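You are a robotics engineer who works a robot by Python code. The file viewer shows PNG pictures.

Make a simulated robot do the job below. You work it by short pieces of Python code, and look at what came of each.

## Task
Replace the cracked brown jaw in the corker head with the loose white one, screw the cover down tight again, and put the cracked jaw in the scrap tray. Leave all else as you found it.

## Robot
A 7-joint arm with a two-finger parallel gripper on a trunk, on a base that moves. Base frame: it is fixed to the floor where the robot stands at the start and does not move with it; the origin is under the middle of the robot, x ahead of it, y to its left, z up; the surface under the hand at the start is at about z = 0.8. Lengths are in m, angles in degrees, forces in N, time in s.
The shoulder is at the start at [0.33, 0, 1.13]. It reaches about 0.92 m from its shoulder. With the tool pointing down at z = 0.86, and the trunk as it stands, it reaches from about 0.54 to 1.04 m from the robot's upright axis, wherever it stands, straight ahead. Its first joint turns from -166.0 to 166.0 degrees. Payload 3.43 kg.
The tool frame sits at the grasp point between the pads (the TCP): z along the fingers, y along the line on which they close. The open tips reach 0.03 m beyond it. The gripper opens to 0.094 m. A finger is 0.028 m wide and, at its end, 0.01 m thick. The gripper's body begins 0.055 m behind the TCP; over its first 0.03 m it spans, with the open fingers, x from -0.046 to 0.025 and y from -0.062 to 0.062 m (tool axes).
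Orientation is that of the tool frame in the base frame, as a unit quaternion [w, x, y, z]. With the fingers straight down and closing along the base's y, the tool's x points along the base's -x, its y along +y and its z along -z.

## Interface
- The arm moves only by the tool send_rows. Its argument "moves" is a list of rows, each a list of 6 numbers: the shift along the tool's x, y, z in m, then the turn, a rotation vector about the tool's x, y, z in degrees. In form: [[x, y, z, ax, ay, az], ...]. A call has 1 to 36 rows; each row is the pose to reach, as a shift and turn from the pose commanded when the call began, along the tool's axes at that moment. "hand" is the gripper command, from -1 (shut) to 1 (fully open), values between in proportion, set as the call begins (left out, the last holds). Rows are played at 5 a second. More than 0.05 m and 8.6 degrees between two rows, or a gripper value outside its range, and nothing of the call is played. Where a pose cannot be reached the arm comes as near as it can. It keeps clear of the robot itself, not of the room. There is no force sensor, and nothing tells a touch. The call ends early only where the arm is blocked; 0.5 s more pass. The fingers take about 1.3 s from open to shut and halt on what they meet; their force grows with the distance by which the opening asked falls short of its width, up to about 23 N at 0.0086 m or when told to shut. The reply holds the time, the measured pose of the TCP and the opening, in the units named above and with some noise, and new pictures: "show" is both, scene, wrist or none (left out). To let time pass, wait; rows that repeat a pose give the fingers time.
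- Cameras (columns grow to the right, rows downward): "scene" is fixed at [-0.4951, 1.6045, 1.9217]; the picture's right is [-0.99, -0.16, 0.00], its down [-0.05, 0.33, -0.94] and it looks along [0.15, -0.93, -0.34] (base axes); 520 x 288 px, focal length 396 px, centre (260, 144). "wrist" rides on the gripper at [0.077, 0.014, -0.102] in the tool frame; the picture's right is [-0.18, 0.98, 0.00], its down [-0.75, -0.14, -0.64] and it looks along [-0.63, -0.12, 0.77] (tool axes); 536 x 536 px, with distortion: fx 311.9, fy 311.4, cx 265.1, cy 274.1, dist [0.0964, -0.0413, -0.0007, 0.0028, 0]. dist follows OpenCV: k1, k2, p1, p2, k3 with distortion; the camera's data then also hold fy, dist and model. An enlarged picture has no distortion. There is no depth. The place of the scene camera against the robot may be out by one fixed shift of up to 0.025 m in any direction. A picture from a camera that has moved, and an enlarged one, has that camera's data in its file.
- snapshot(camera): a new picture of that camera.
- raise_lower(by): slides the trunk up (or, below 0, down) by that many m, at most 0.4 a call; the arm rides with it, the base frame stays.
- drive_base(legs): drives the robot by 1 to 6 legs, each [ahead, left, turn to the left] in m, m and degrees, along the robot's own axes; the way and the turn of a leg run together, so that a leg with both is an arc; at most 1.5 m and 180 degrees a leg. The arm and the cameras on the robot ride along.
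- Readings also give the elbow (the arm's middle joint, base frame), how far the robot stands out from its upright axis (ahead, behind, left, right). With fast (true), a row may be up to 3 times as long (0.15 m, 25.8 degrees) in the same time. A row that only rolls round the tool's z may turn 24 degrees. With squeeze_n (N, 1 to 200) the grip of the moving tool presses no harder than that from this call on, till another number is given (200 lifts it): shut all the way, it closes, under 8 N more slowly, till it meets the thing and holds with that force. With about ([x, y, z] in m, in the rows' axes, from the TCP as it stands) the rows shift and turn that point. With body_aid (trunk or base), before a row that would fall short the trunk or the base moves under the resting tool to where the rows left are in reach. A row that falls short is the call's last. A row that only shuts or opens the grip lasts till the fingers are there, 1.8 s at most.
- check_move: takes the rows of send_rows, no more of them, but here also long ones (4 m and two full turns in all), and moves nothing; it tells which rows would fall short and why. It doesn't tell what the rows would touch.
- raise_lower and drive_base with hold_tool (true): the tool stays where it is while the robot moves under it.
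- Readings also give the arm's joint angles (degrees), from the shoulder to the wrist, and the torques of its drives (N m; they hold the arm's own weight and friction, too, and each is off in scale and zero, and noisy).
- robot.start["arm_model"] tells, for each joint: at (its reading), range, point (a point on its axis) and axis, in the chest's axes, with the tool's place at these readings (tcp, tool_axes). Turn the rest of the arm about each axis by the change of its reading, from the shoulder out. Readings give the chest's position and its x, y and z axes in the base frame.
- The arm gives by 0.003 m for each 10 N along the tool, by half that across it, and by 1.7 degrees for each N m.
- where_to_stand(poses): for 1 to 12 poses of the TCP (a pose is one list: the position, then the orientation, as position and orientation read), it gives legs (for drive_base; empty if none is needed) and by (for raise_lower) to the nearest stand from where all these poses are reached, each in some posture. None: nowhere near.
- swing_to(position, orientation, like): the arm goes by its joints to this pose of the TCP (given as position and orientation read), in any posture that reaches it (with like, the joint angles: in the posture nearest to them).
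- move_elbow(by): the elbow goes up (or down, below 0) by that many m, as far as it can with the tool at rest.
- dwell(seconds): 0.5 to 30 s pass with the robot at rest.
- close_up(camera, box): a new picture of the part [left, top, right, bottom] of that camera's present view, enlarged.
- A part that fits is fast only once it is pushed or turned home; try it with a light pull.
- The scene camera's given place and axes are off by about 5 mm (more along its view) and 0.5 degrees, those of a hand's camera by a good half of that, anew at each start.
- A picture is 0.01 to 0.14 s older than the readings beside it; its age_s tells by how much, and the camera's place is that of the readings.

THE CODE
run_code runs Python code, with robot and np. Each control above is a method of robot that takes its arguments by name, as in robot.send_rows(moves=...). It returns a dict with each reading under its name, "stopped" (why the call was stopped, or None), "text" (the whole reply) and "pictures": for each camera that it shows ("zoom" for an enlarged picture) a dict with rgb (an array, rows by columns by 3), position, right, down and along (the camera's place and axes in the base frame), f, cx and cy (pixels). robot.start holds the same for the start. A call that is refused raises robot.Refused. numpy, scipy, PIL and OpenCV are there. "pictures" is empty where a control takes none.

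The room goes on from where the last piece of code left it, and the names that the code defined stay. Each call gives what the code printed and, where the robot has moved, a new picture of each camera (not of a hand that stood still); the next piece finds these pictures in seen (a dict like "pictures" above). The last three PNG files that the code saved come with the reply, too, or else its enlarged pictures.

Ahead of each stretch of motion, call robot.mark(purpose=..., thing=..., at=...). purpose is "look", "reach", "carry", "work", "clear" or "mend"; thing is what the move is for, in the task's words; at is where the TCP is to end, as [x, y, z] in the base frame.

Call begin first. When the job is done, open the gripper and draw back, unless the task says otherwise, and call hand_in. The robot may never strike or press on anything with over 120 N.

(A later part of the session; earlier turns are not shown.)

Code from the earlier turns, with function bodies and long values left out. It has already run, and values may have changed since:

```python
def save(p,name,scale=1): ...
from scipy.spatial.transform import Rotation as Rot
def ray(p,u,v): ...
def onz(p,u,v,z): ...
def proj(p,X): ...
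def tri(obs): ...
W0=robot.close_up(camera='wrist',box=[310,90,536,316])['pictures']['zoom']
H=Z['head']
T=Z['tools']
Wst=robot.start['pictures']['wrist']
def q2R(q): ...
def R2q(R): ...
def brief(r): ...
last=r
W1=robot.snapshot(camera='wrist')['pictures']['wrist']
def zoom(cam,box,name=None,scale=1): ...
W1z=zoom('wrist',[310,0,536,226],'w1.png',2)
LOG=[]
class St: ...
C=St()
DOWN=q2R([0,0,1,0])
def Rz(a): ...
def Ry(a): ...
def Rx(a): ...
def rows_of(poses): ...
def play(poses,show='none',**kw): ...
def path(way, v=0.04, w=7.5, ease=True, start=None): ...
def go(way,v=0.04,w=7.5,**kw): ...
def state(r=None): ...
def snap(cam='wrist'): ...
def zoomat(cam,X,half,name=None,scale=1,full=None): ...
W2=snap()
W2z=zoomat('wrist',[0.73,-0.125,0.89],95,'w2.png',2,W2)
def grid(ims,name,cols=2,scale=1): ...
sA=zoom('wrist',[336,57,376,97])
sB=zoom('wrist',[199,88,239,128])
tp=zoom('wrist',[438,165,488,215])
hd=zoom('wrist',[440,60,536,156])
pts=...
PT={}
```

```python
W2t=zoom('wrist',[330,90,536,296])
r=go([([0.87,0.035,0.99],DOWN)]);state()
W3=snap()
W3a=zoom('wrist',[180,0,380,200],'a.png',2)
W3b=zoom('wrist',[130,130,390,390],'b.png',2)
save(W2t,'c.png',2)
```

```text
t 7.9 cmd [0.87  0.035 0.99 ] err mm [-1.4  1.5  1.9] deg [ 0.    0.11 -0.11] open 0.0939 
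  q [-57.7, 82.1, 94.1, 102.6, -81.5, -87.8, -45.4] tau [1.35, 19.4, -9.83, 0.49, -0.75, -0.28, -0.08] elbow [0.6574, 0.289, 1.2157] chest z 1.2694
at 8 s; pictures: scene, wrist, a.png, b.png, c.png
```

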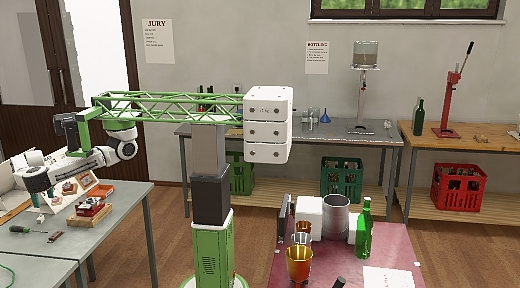

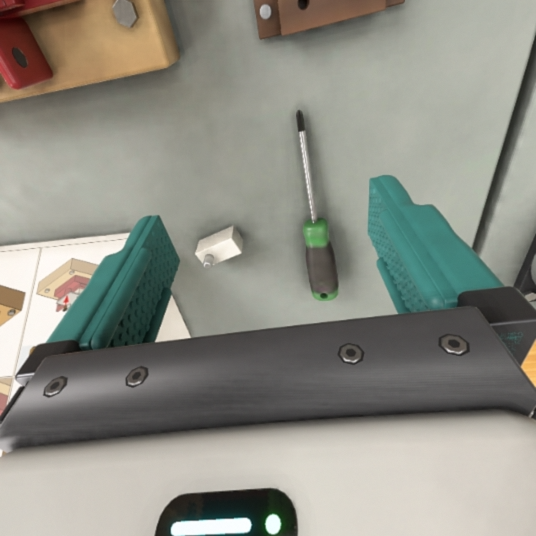

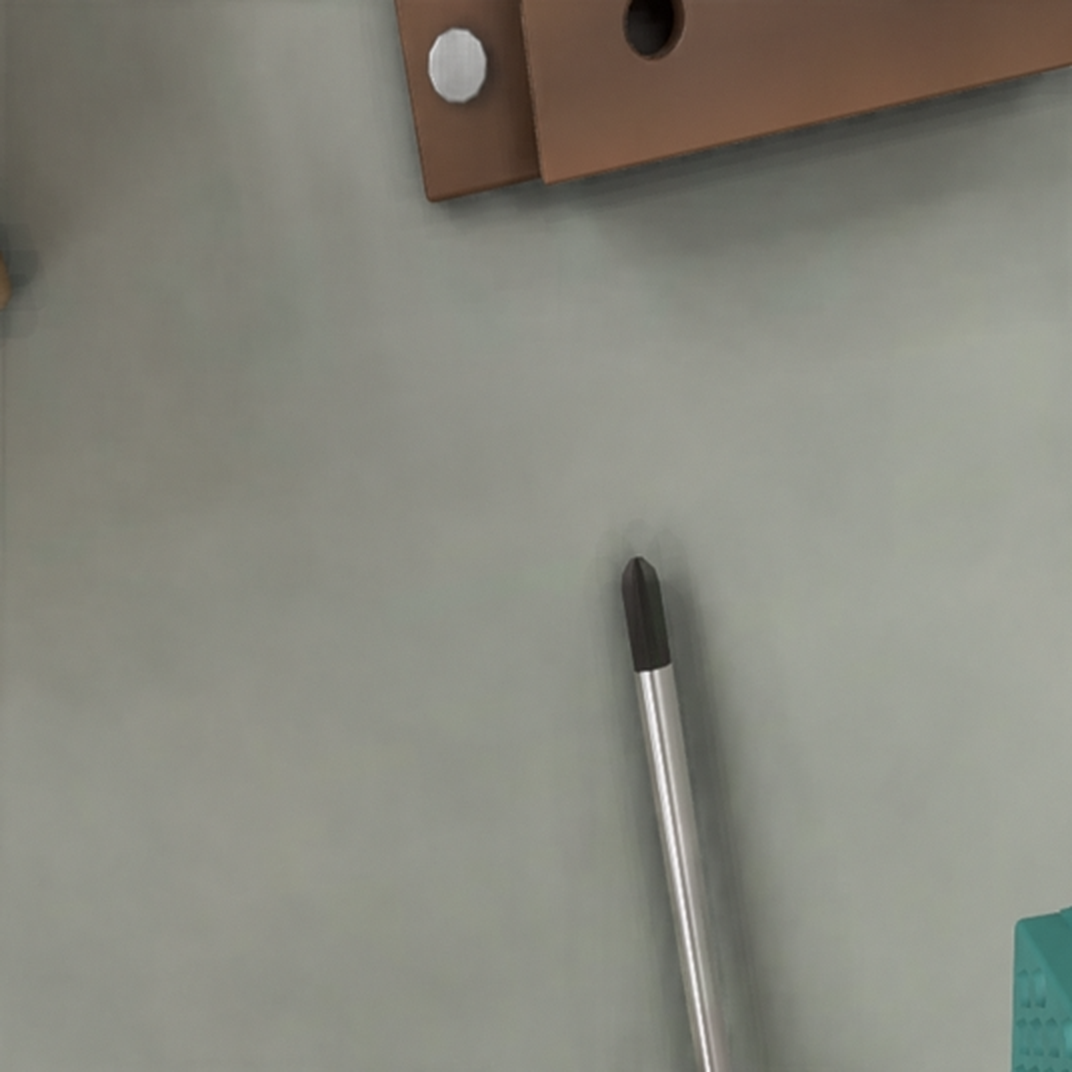

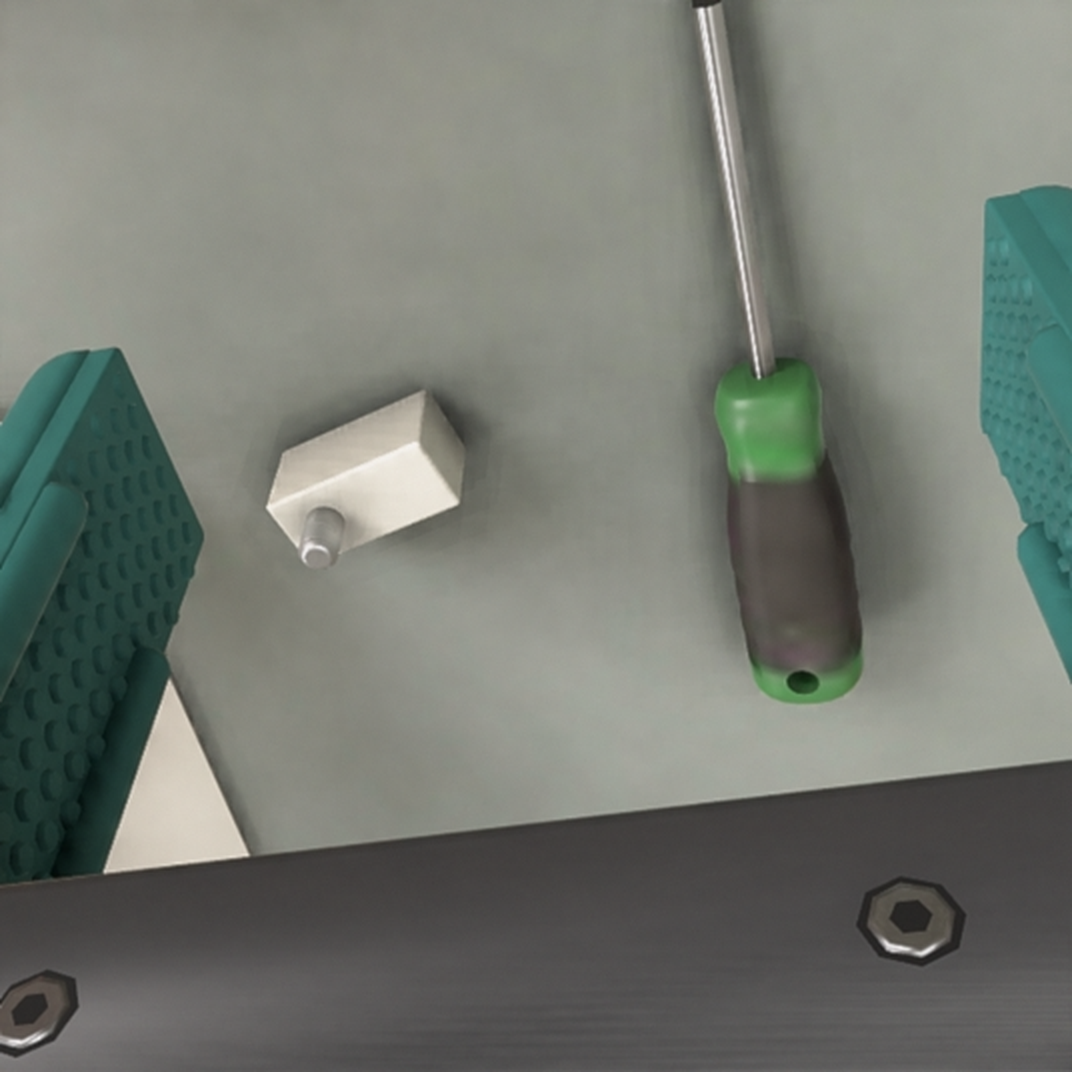

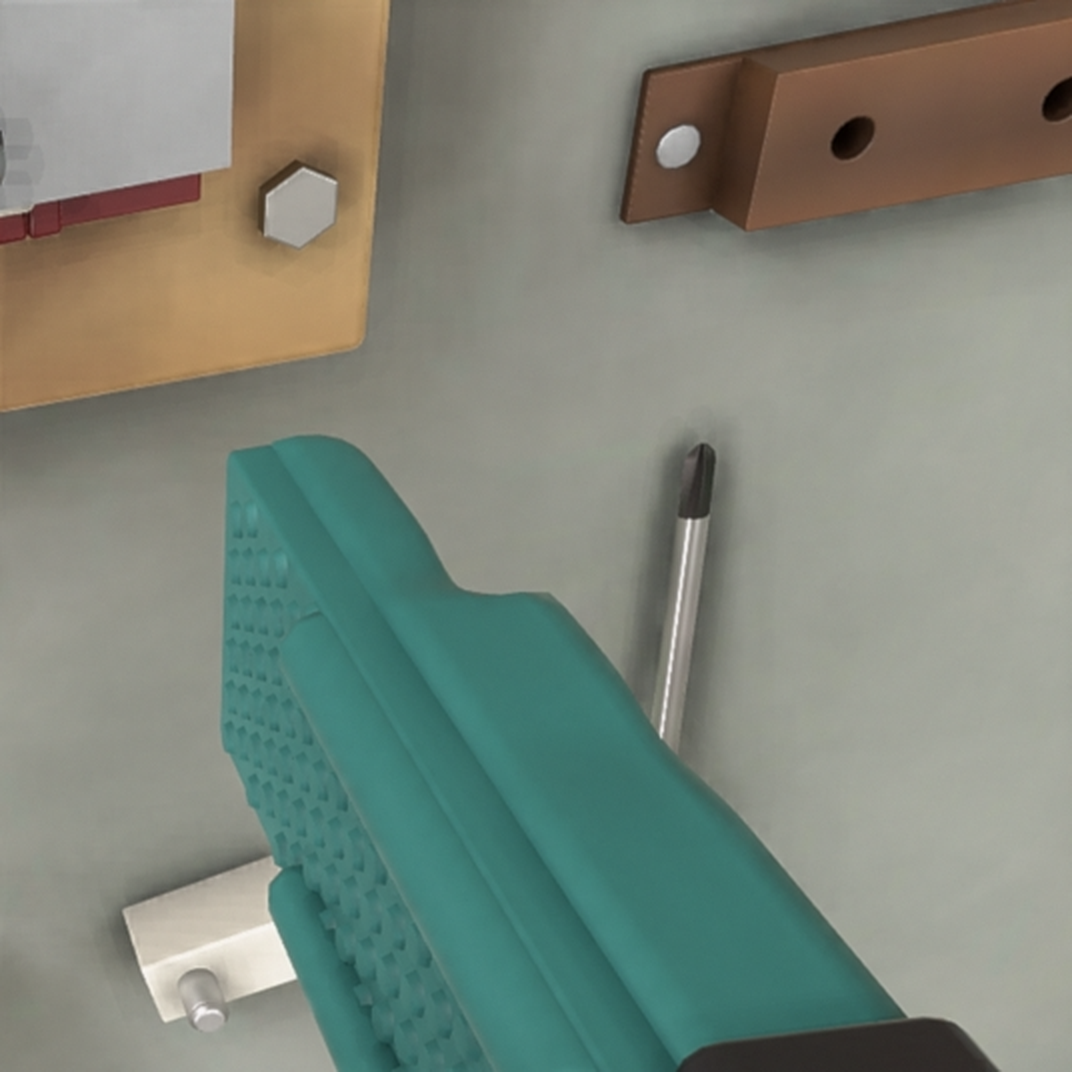

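```python
def t2(*obs):
    return tri([(p,u/2,v/2) for p,u,v in obs])
for k,o in dict(tip=[(W2t,703,443),(W3a,638,556)],nail=[(W2t,678,146),(W3a,457,66)],hole1=[(W2t,853,137),(W3a,655,21)],hc=[(W2t,747,231),(W3a,545,183)],
   jpin=[(W2t,209,1017),(W3b,316,556)],jb=[(W2t,123,910),(W3b,283,455)],jt=[(W2t,142,968),(W3b,267,507)]).items():
    PT[k],e=t2(*o);print(k,PT[k],e)
# scene camera shift
obs=[(H,472,256,PT['scrA']),(H,596,153,PT['scrB']),(H,555,214,PT['pin1']),(H,608,167,PT['pin2']),(H,459,208,PT['pin4']),(H,674,150,PT['c1']),
 (T,574,331,PT['tip']),(T,690,330,PT['hole1']),(T,485,107,PT['jpin'])]
for p,u,v,X in obs:
    o,d=ray(p,u/2,v/2); e=(X-o)-d*((X-o)@d); print(np.round(e*1000,1))
zH=zoom('wrist',[280,205,380,305],'a.png',2)
zJ=zoom('wrist',[185,210,255,280],'b.png',2)
zS=zoom('scene',[5,218,55,246],'c.png',2)
```

```text
tip [0.8611 0.0667 0.8061] [0.0003, 0.0003]
nail [0.7981 0.0502 0.8052] [0.0, 0.0]
hole1 [0.798  0.0754 0.8181] [0.0001, 0.0001]
hc [0.8116 0.0594 0.8189] [0.0001, 0.0001]
jpin [ 0.9789 -0.044   0.8398] [0.0006, 0.0006]
jb [ 0.9732 -0.0574  0.8001] [0.0007, 0.0007]
jt [ 0.9728 -0.0574  0.8245] [0.0008, 0.0008]
[11.6 10.4 -3.4]
[13.3 11.6 -4.5]
[12.8 11.4 -4.3]
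[12.9 11.7 -5.2]
[11.7 10.8 -4. ]
[13.2 12.9 -7.4]
[11.6 14.4 -6.1]
[11.4 14.1 -6.5]
[11.7 15.  -7.2]
at 8 s; pictures: a.png, b.png, c.png
```

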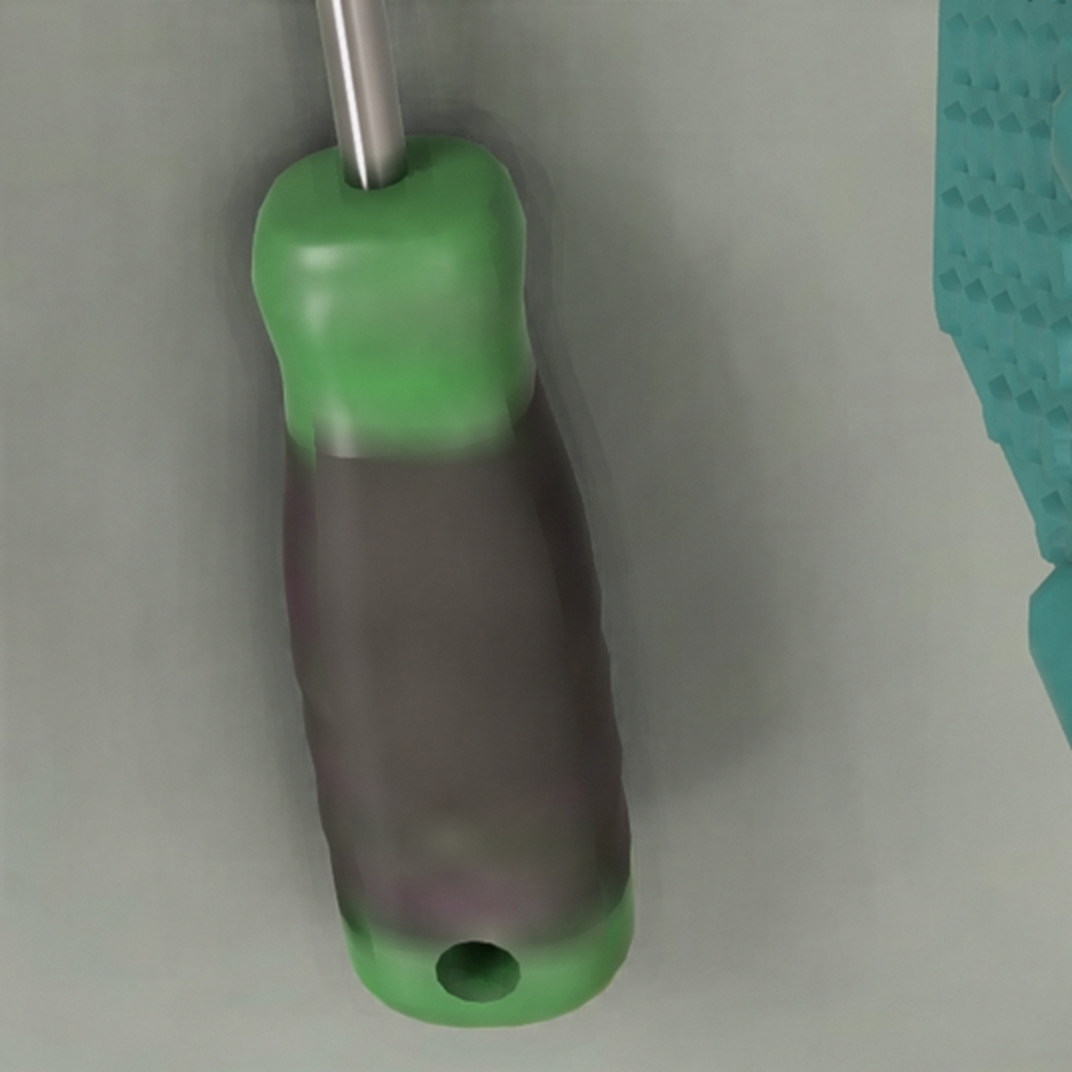

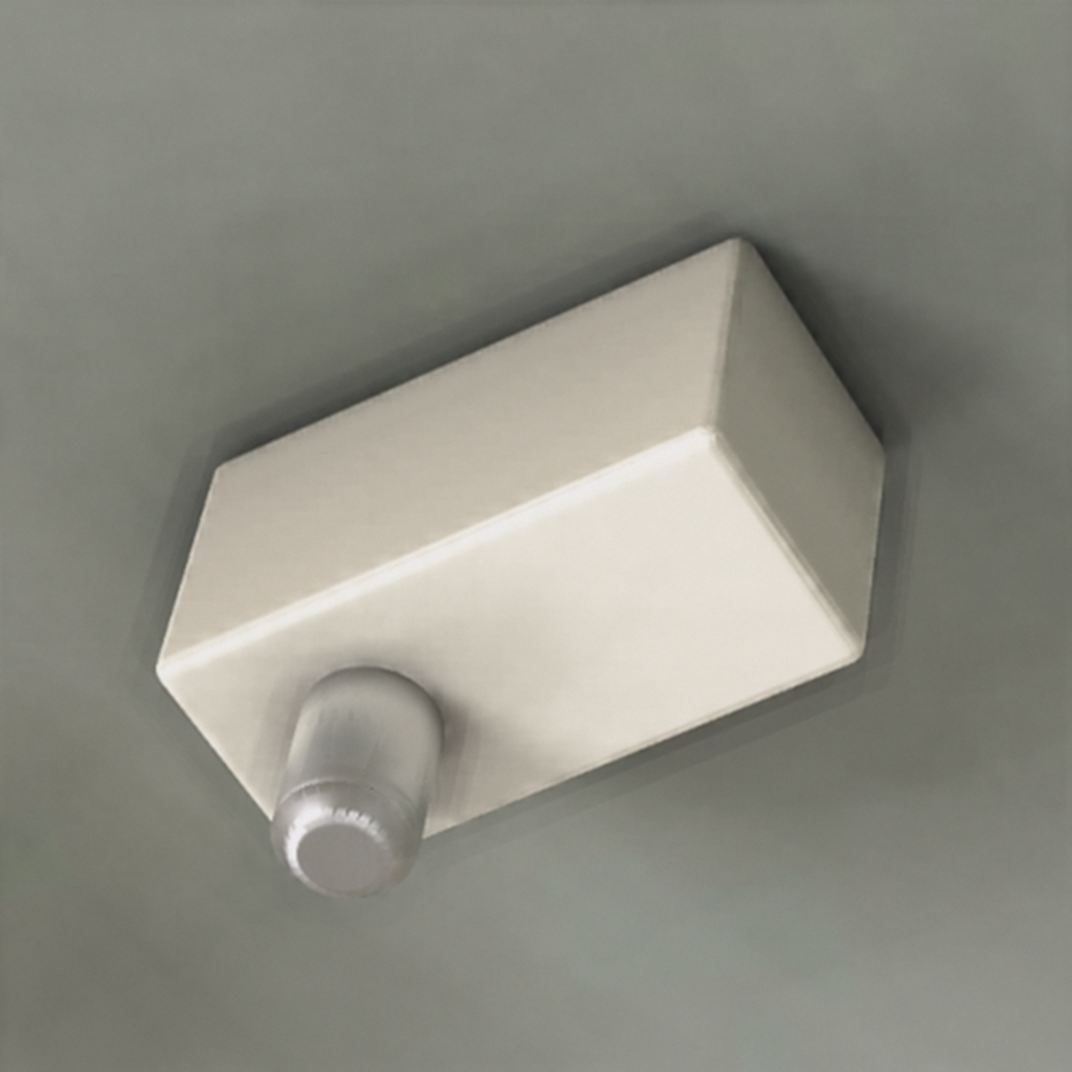

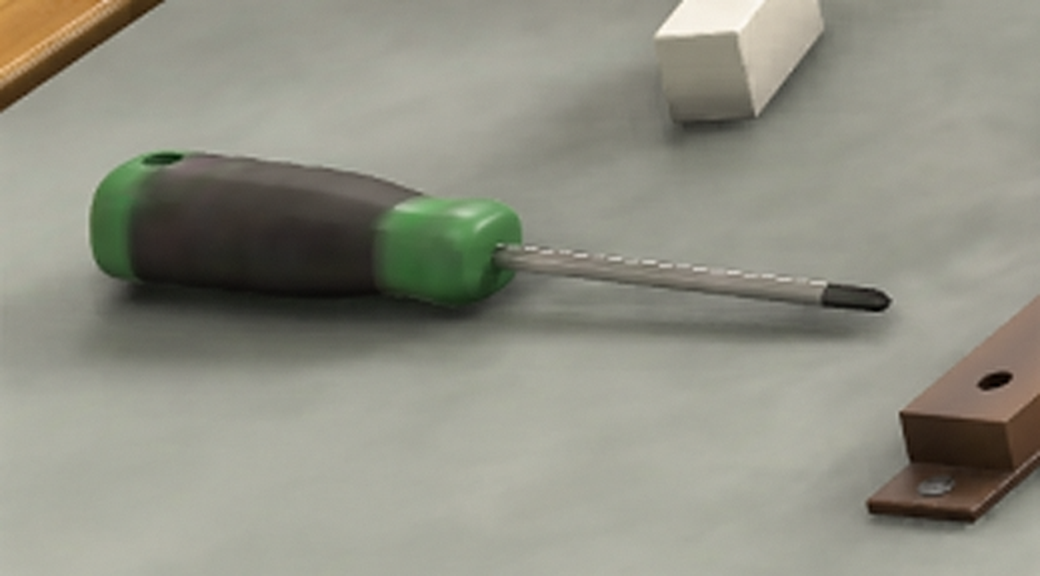

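```python
SOFF=np.array([0.0118,0.0135,-0.006])
def sc(p):
    q=dict(p);q['position']=np.array(p['position'])+SOFF;return q
print('root',t2((sc(zS),500,256),(zH,375,172)))
print('hang hole',t2((sc(zS),162,158),(zH,478,971)))
print('tip',t2((sc(zS),892,301),(W3a,638,556)))
for n,(u,v) in dict(l=(290,640),r=(607,640),l2=(340,900),r2=(633,900),l0=(253,265),r0=(526,235),ln=(283,400),rn=(533,370)).items(): print(n,onz(zH,u/2,v/2,0.817))
print('butt',onz(zH,490/2,1027/2,0.826),onz(sc(zS),90/2,215/2,0.818))
for n,(u,v,z) in dict(a=(157,668,0.8245),b=(709,428,0.8245),c=(864,655,0.8245),a0=(218,467,0.8),b0=(741,236,0.8),c0=(885,448,0.8),pin=(348,858,0.84)).items(): print(n,onz(zJ,u/2,v/2,z))
print('h2',onz(W2t,1062/2,100/2,0.818),onz(sc(T),634/2,377/2,0.818),onz(sc(T),690/2,330/2,0.818))
AM=robot.start['arm_model']
def fk(q,chest):
    T=np.eye(4);P=[];A=[]
    for i in range(7):
        a=np.array(AM['axis'][i]);a=a/np.linalg.norm(a);p=np.array(AM['point'][i])
        P.append(T[:3,:3]@p+T[:3,3]+chest);A.append(T[:3,:3]@a)
        R=Rot.from_rotvec(a*np.radians(q[i]-AM['at'][i])).as_matrix()
        M=np.eye(4);M[:3,:3]=R;M[:3,3]=p-R@p;T=T@M
    return T[:3,:3]@np.array(AM['tcp'])+T[:3,3]+chest,T[:3,:3]@np.array(AM['tool_axes']).T,np.array(P),np.array(A)
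def jac(q,chest):
    p,R,P,A=fk(q,chest);return np.vstack([np.cross(A,p-P).T,A.T])
p,R,_,_=fk(C.last['joint angles'],np.array(C.last['chest position']));print(p,C.last['position'],R)
```

```text
root (array([0.9633, 0.0712, 0.8119]), [0.0002, 0.0002])
hang hole (array([1.0515, 0.0724, 0.832 ]), [0.0003, 0.0003])
tip (array([0.8605, 0.0667, 0.8066]), [0.0002, 0.0002])
l [1.0143 0.0573 0.817 ]
r [1.0204 0.0899 0.817 ]
l2 [1.0521 0.0591 0.817 ]
r2 [1.0581 0.0913 0.817 ]
l0 [0.9681 0.0584 0.817 ]
r0 [0.9695 0.0843 0.817 ]
ln [0.9841 0.0596 0.817 ]
rn [0.9851 0.0841 0.817 ]
butt [1.066  0.0736 0.826 ] [1.07   0.0789 0.818 ]
a [ 0.9718 -0.0569  0.8245]
b [ 0.9597 -0.0145  0.8245]
c [ 0.9797 -0.0086  0.8245]
a0 [ 0.9716 -0.0566  0.8   ]
b0 [ 0.9597 -0.0143  0.8   ]
c0 [ 0.9789 -0.0083  0.8   ]
pin [ 0.9789 -0.0431  0.84  ]
h2 [0.7983 0.1115 0.818 ] [0.7996 0.1099 0.818 ] [0.7991 0.0739 0.818 ]
[0.8696 0.0374 0.9928] [0.8686, 0.0365, 0.9919] [[-1.     -0.0009 -0.0017]
 [-0.0009  1.     -0.0007]
 [ 0.0017 -0.0007 -1.    ]]
at 8 s; pictures: none, as the robot has not moved
```

```python
def hand_for(w): return float(np.clip(2*w/0.094-1,-1,1))
def chk(way): print(robot.check_move(moves=rows_of([(np.array(p,float),R) for p,R in way]))['text'])
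Rg=Rz(2.5)@DOWN
chk([([1.03,0.0741,0.90],Rg),([1.03,0.0741,0.833],Rg),([0.83,0.09,0.995],Rg),([0.727,-0.07,1.1],Rg)])
robot.mark(purpose='reach',thing='screwdriver',at=[1.03,0.074,0.833])
r=go([([1.005,0.069,0.915],Rg),([1.03,0.0741,0.875],Rg)],hand=hand_for(0.058));state()
W4=snap();W4z=zoom('wrist',[130,0,430,300],'a.png',2)
S4=zoom('scene',[0,205,87,253],'b.png',2)
```

```text
every row is in reach
t 10.4 cmd [1.03   0.0741 0.875 ] err mm [-1.4 -0.7 -0.7] deg [ 0.    0.   -0.21] open 0.0581 
  q [-38.5, 73.2, 93.6, 53.0, -78.6, -77.1, -18.7] tau [0.8, 26.29, -7.25, 0.44, -0.88, -0.32, 0.01] elbow [0.7336, 0.193, 1.1618] chest z 1.2701
at 10 s; pictures: scene, wrist, a.png, b.png
```

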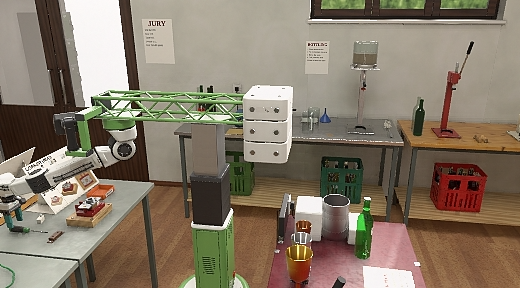

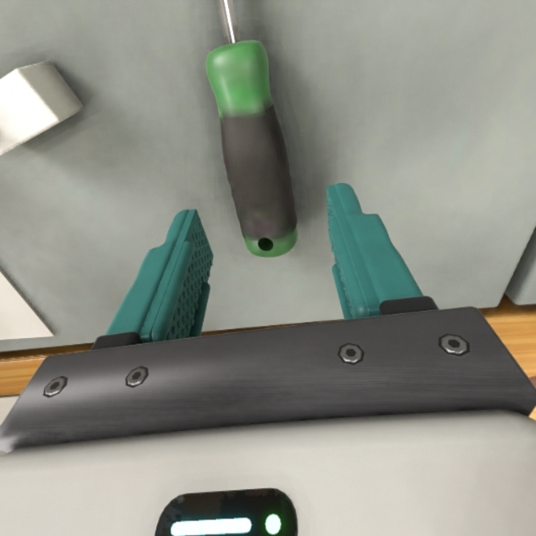

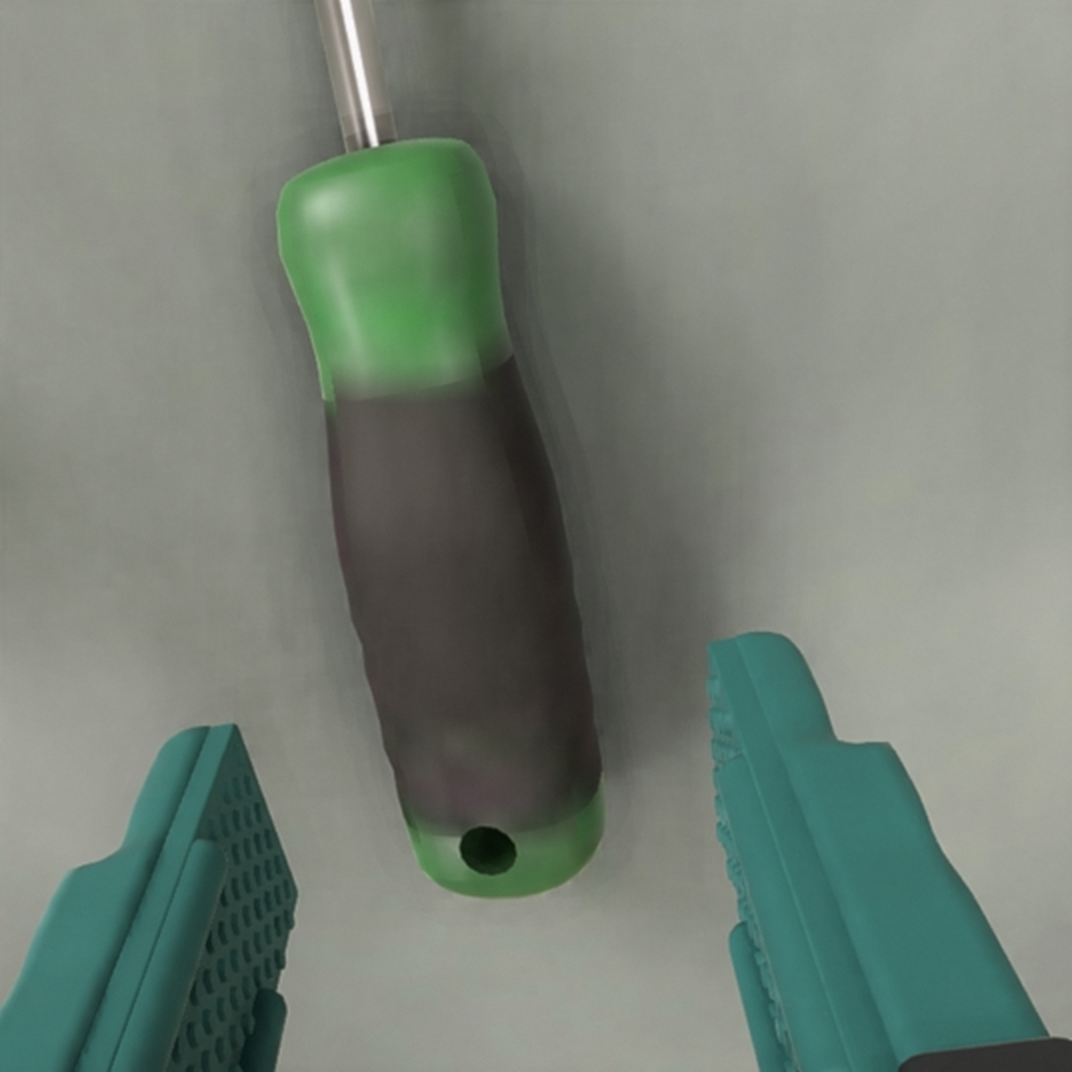

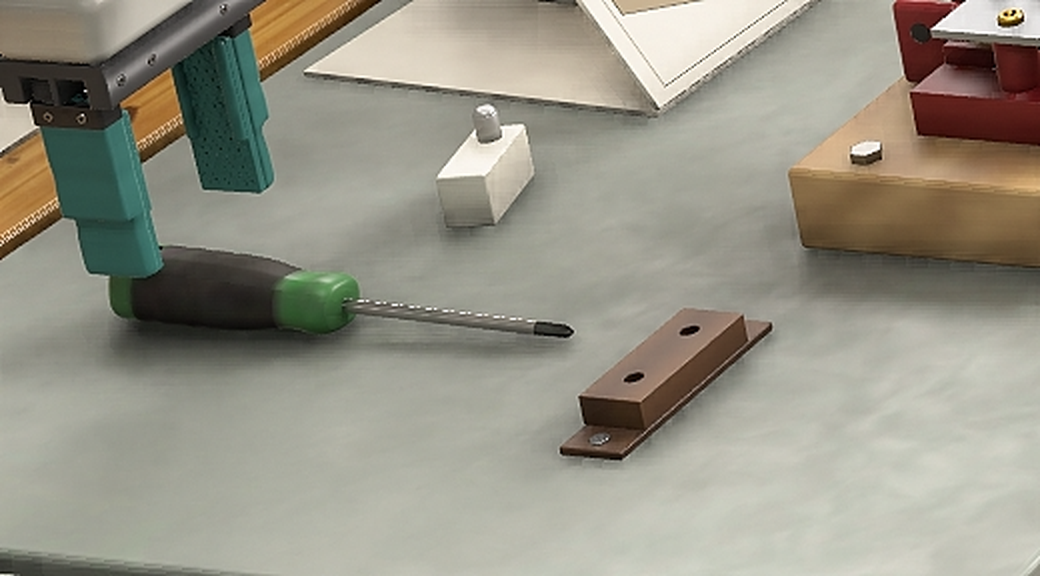

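```python
def camR(p): return np.array([p['right'],p['down'],p['along']]).T
for p,rd in ((Wst,robot.start),(W1,last),(W2,LOG[0][2]),(W3,LOG[1][2]),(W4,LOG[2][2])):
    R=q2R(rd['orientation']);print(R.T@(p['position']-np.array(rd['position'])),(R.T@camR(p)).T.ravel())
R=q2R(LOG[2][2]['orientation'])
RC=DOWN.T@Rz(-0.115).T@camR(Wst)
RC=np.mean([q2R(rd['orientation']).T@camR(p) for p,rd in ((Wst,robot.start),(W1,last),(W2,LOG[0][2]),(W3,LOG[1][2]),(W4,LOG[2][2]))],0)
RC=Rot.from_matrix(RC).as_matrix()
PC=np.array([0.077,0.014,-0.102])
def intool(p):
    q=dict(p);q['position']=PC;q['right'],q['down'],q['along']=RC.T;return q
def onplane(p,u,v,n,c):
    o,d=ray(p,u,v);n=np.array(n,float);return o+d*(c-n@o)/(n@d)
for p,u,v,y in ((W4z,710,645,.029),(W4z,236,724,-.029),(W4z,297,890,-.029),(W3b,987,200,.047),(W3b,982,425,.047),(W3b,119,348,-.047),(W3b,204,535,-.047)):
    print(y,onz(intool(p),u/2,v/2,0.03))
print('hole',t2((zH,478,971),(W4z,487,850)),onz(W4z,487/2,850/2,0.832))
print('sides',onz(W4z,355/2,610/2,0.816),onz(W4z,573/2,580/2,0.816))
```

```text
[ 0.0756  0.0136 -0.1023] [-0.1816  0.9834 -0.0013 -0.7548 -0.1403 -0.6408 -0.6302 -0.1154  0.7678]
[ 0.0766  0.0123 -0.1027] [-0.1816  0.9834 -0.0008 -0.7544 -0.1399 -0.6414 -0.6307 -0.1158  0.7672]
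[ 0.0783  0.0129 -0.103 ] [-0.1817  0.9834  0.0009 -0.7528 -0.1384 -0.6435 -0.6328 -0.1176  0.7653]
[ 0.0756  0.0148 -0.1007] [-0.1806  0.9836 -0.0002 -0.7543 -0.1386 -0.6418 -0.6313 -0.1158  0.7669]
[ 0.075   0.0148 -0.1036] [-0.1834  0.9831  0.002  -0.7535 -0.1393 -0.6425 -0.6313 -0.1193  0.7662]
0.029 [0.0129 0.0301 0.03  ]
-0.029 [ 0.0131 -0.0306  0.03  ]
-0.029 [-0.0139 -0.0305  0.03  ]
0.047 [0.0131 0.0482 0.03  ]
0.047 [-0.0153  0.0483  0.03  ]
-0.047 [ 0.0132 -0.0488  0.03  ]
-0.047 [-0.0142 -0.0487  0.03  ]
hole (array([1.0507, 0.0715, 0.8332]), [0.001, 0.001]) [1.0523 0.0706 0.832 ]
sides [1.018  0.0559 0.816 ] [1.0181 0.0882 0.816 ]
at 10 s; pictures: none, as the robot has not moved
```

```python
def toolpose(p):
    R=camR(p)@RC.T; return np.array(p['position'])-R@PC,R
for p,l in ((W2,LOG[0]),(W3,LOG[1]),(W4,LOG[2])):
    a,R=toolpose(p);print(np.round((a-l[0])*1000,2),np.round(np.degrees(Rot.from_matrix(R@l[1].T).as_rotvec()),2))
r=go([([1.0305,0.0732,0.8335],Rg)],v=0.025);state()
r=play([(C.p,C.R)],hand=-1,squeeze_n=2);state()
W5=snap();S5=zoom('scene',[0,205,87,253],'b.png',2)
```

```text
[-1.03 -2.26  1.41] [-0.07  0.01 -0.11]
[-0.04  2.47  0.62] [ 0.02  0.13 -0.05]
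[ 0.62 -0.13  0.96] [-0.11 -0.02 -0.3 ]
t 11.4 cmd [1.0305 0.0732 0.8335] err mm [-0.5  1.   1.2] deg [ 0.    0.   -0.21] open 0.0581 
  q [-36.4, 69.5, 93.3, 47.7, -76.8, -74.0, -16.0] tau [0.26, 25.7, -7.79, 1.89, -0.76, -0.18, -0.08] elbow [0.7296, 0.1742, 1.14] chest z 1.2701
t 14.7 cmd [1.0305 0.0732 0.8335] err mm [-0.8 -0.5  1.8] deg [-0.12  0.11  0.25] open 0.0333 
  q [-36.4, 69.5, 93.2, 47.7, -76.6, -74.2, -16.6] tau [0.28, 24.89, -6.68, 1.36, -0.72, -0.1, -0.03] elbow [0.7296, 0.1742, 1.14] chest z 1.2701
at 15 s; pictures: scene, wrist, b.png
```

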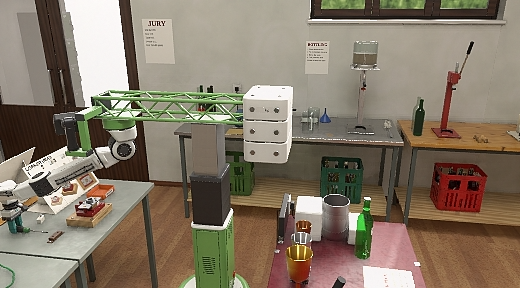

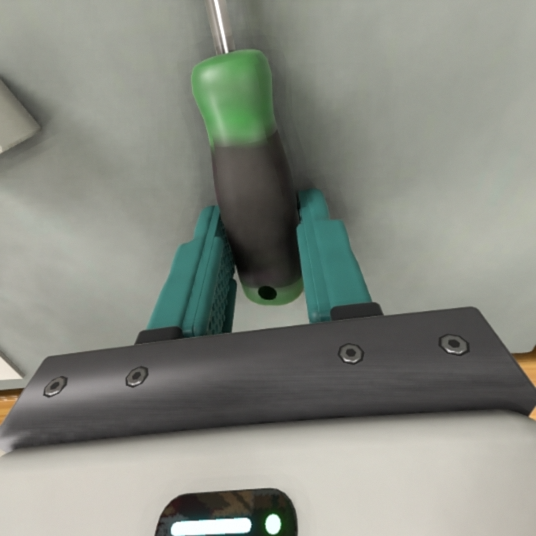

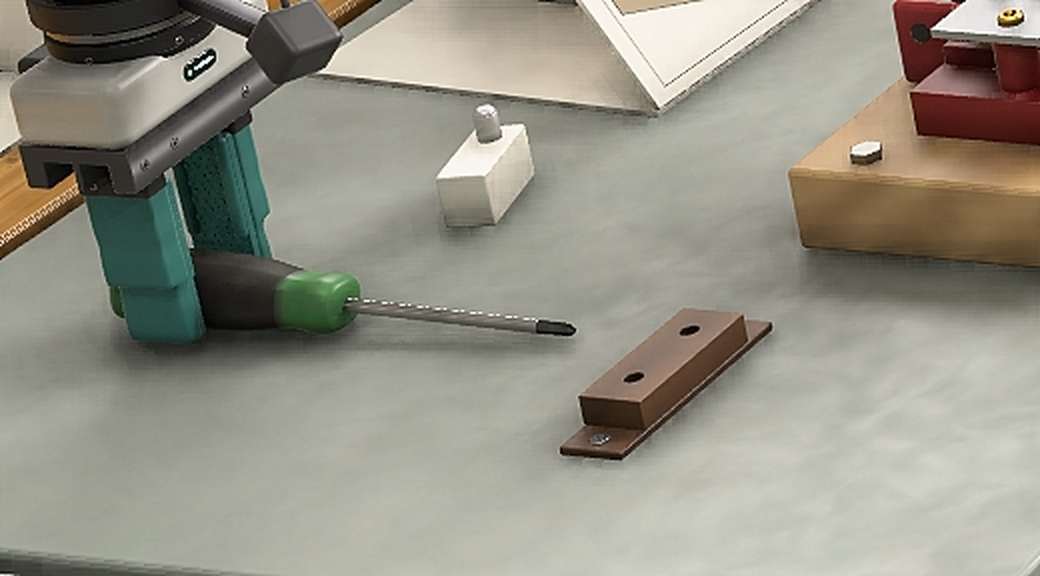

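```python
robot.mark(purpose='carry',thing='screwdriver',at=[0.727,-0.07,1.09])
def arc(tip,th,head=2.5,L=0.1703,up=0.018):
    t=np.radians(th);h=np.radians(head)
    return np.array(tip)+L*np.array([np.cos(t)*np.cos(h),np.cos(t)*np.sin(h),np.sin(t)])+[0,0,up]
tip0=[0.8607,0.0658,0.8035]
r=go([(arc(tip0,th),Rg) for th in (10,17,24,30)],v=0.02);state()
W6=snap();S6=zoom('scene',[0,190,87,253],'b.png',2)
```

```text
t 16.8 cmd [1.008  0.0722 0.9066] err mm [-1.   0.4  1.2] deg [-0.    0.23  0.25] open 0.0261 
  q [-43.2, 75.5, 93.5, 63.5, -78.4, -80.7, -24.6] tau [0.0, 24.21, -8.22, 0.95, -0.78, -0.26, 0.06] elbow [0.7178, 0.2185, 1.1738] chest z 1.2692
at 17 s; pictures: scene, wrist, b.png
```

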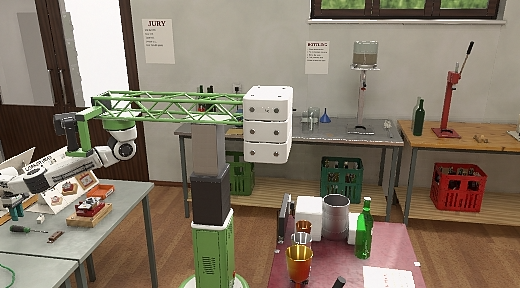

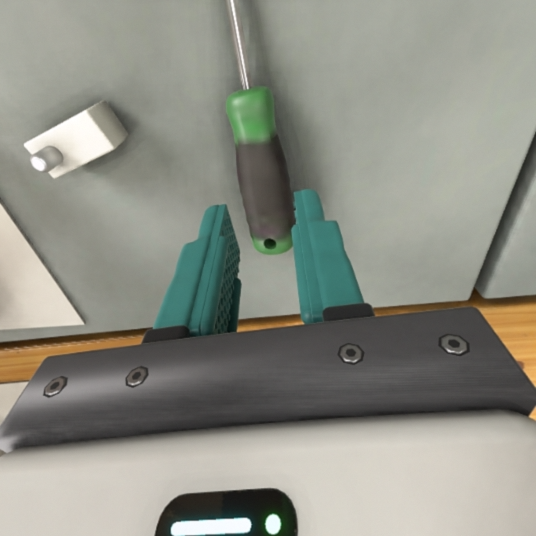

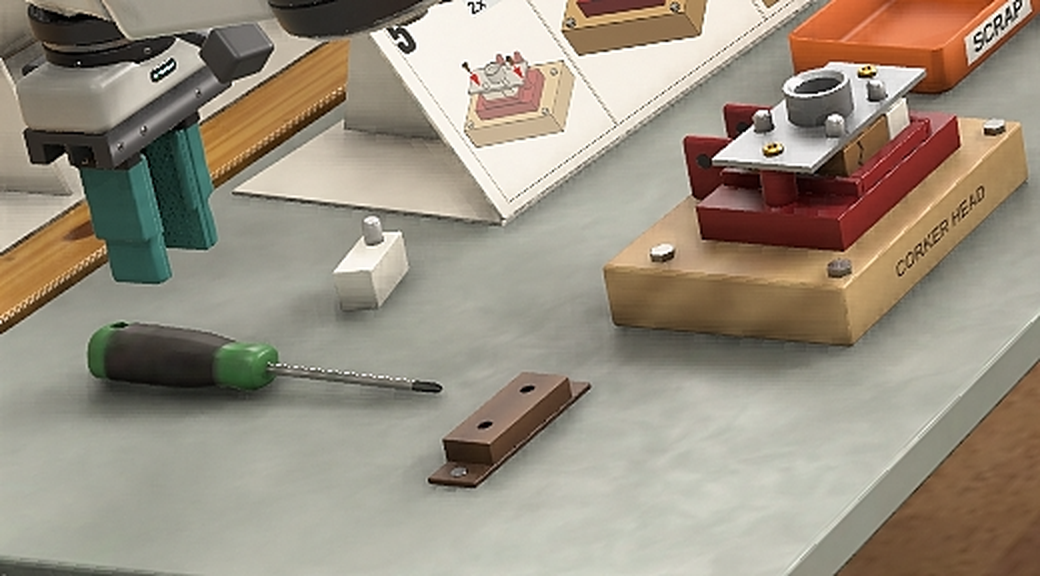

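```python
W6z=zoom('wrist',[130,0,400,270],'a.png',2)
S6z=zoom('scene',[5,218,55,246],'c.png',2)
```

```text
at 19 s; pictures: a.png, c.png
```

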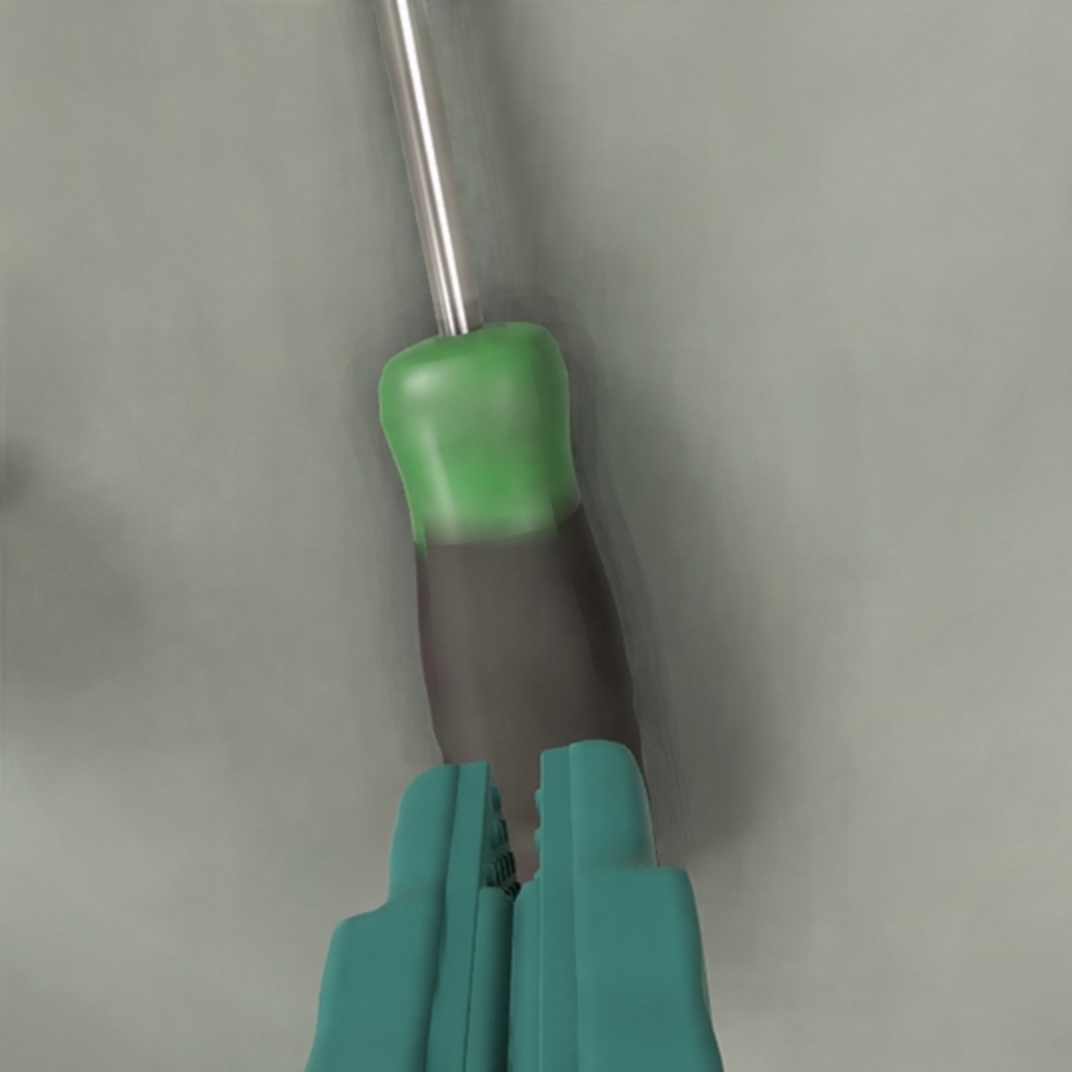

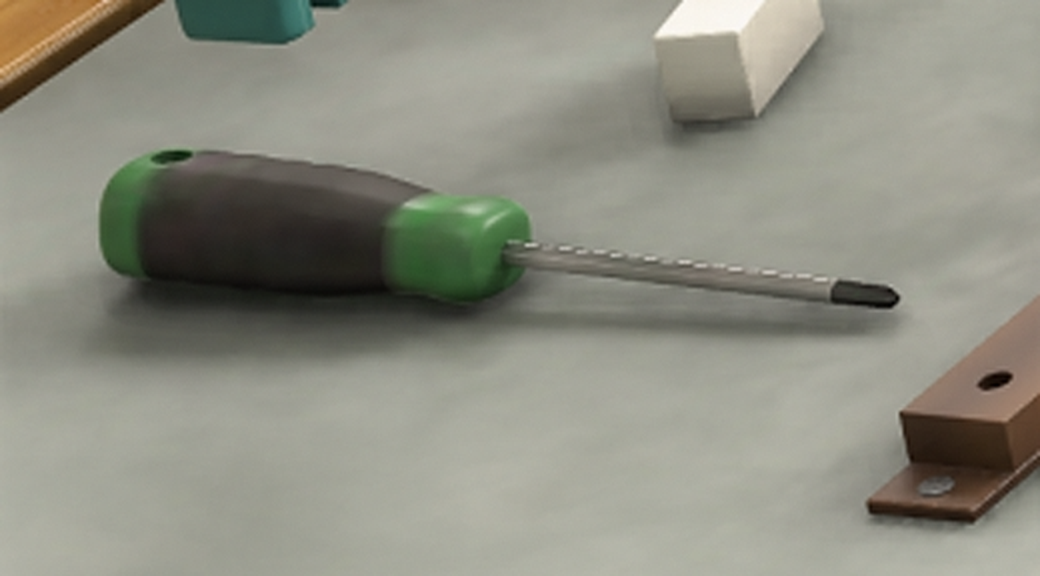

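```python
print(onz(W6z,459/2,330/2,0.812),onz(W6z,402/2,0,0.809),onz(W6z,423/2,660/2,0.816),onz(W6z,622/2,640/2,0.816),onz(W6,270,243.5,0.8325))
robot.mark(purpose='mend',thing='screwdriver',at=[1.03,0.072,0.833])
ps=[(C.p,C.R)]*2+path([([1.027,0.0718,0.885],Rg)],v=0.01)
r=play(ps,hand=hand_for(0.052),squeeze_n=200);state()
assert r['opening']>0.046
r=go([([1.0285,0.0720,0.8325],Rg)],v=0.025);state()
r=play([(C.p,C.R)],hand=-1,squeeze_n=7);state()
```

```text
[0.9598 0.068  0.812 ] [0.9247 0.067  0.809 ] [1.0034 0.0547 0.816 ] [1.0044 0.0861 0.816 ] [1.0473 0.0699 0.8325]
t 21.4 cmd [1.027  0.0718 0.885 ] err mm [-0.7  1.   1.2] deg [-0.    0.11  0.25] open 0.0517 
  q [-39.3, 74.4, 94.0, 55.6, -79.2, -78.2, -20.7] tau [0.67, 24.92, -7.78, 1.62, -0.67, -0.19, -0.03] elbow [0.7315, 0.197, 1.1637] chest z 1.2679
t 22.6 cmd [1.0285 0.072  0.8325] err mm [0.  0.8 0.8] deg [0.11 0.12 0.25] open 0.0517 
  q [-36.8, 69.7, 93.7, 48.7, -76.7, -74.2, -17.2] tau [0.77, 25.57, -7.13, 1.11, -0.68, -0.18, -0.05] elbow [0.7317, 0.1756, 1.135] chest z 1.2679
t 24.3 cmd [1.0285 0.072  0.8325] err mm [0.2 0.8 0.7] deg [-0.    0.23  0.25] open 0.0332 
  q [-36.6, 69.7, 93.5, 48.3, -76.7, -74.3, -17.0] tau [1.36, 25.41, -7.07, 1.45, -0.79, -0.19, -0.04] elbow [0.7309, 0.174, 1.1379] chest z 1.2679
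at 24 s; pictures: scene, wrist
```

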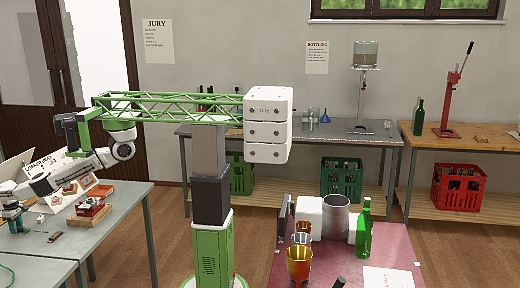

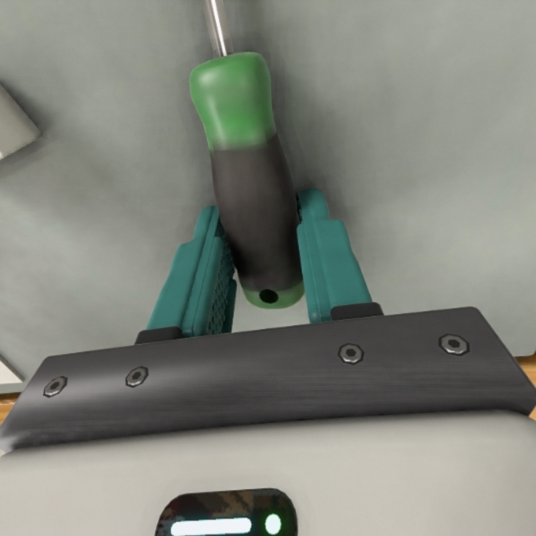

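```python
robot.mark(purpose='carry',thing='screwdriver',at=[0.727,-0.07,1.09])
tip0=[0.8587,0.0646,0.8035]
r=go([(arc(tip0,th),Rg) for th in (8,14)],v=0.012);state()
W6=snap();S6=zoom('scene',[0,200,70,245],'b.png',2)
```

```text
t 26.1 cmd [1.0238 0.0718 0.8627] err mm [-1.   1.4  0.5] deg [0.11 0.12 0.25] open 0.0187 
  q [-39.0, 72.5, 94.4, 54.2, -78.0, -76.5, -20.1] tau [-0.17, 24.52, -7.16, 1.69, -0.71, -0.31, -0.1] elbow [0.7274, 0.1937, 1.1531] chest z 1.2681
at 26 s; pictures: scene, wrist, b.png
```

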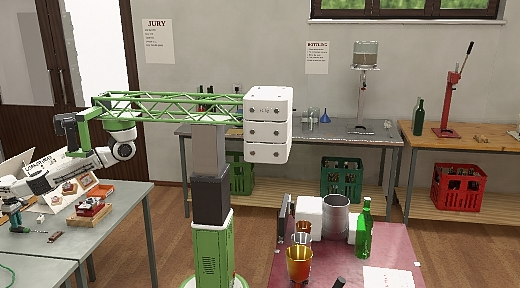

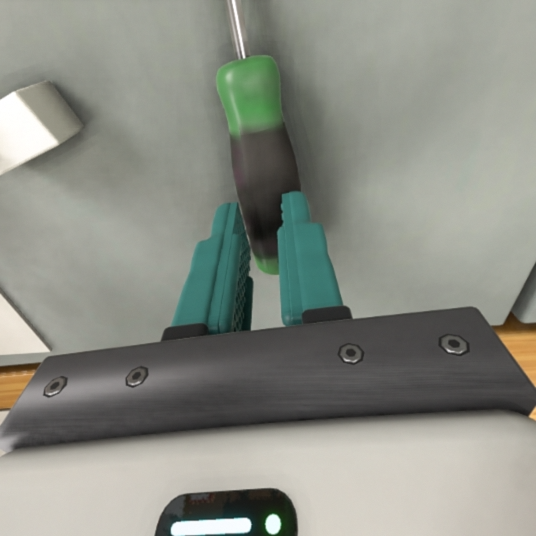

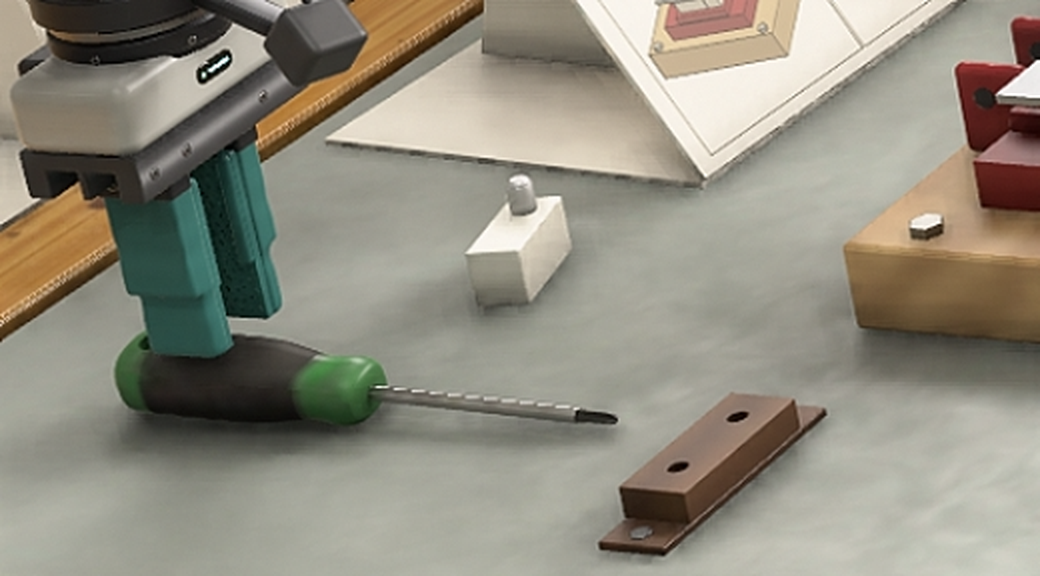

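```python
W6z=zoom('wrist',[150,30,380,260],'a.png',2)
S6z=zoom('scene',[0,212,50,240],'c.png',2)
save(W5['rgb'][150:330,170:370],'d.png',5)
```

```text
at 27 s; pictures: a.png, c.png, d.png
```

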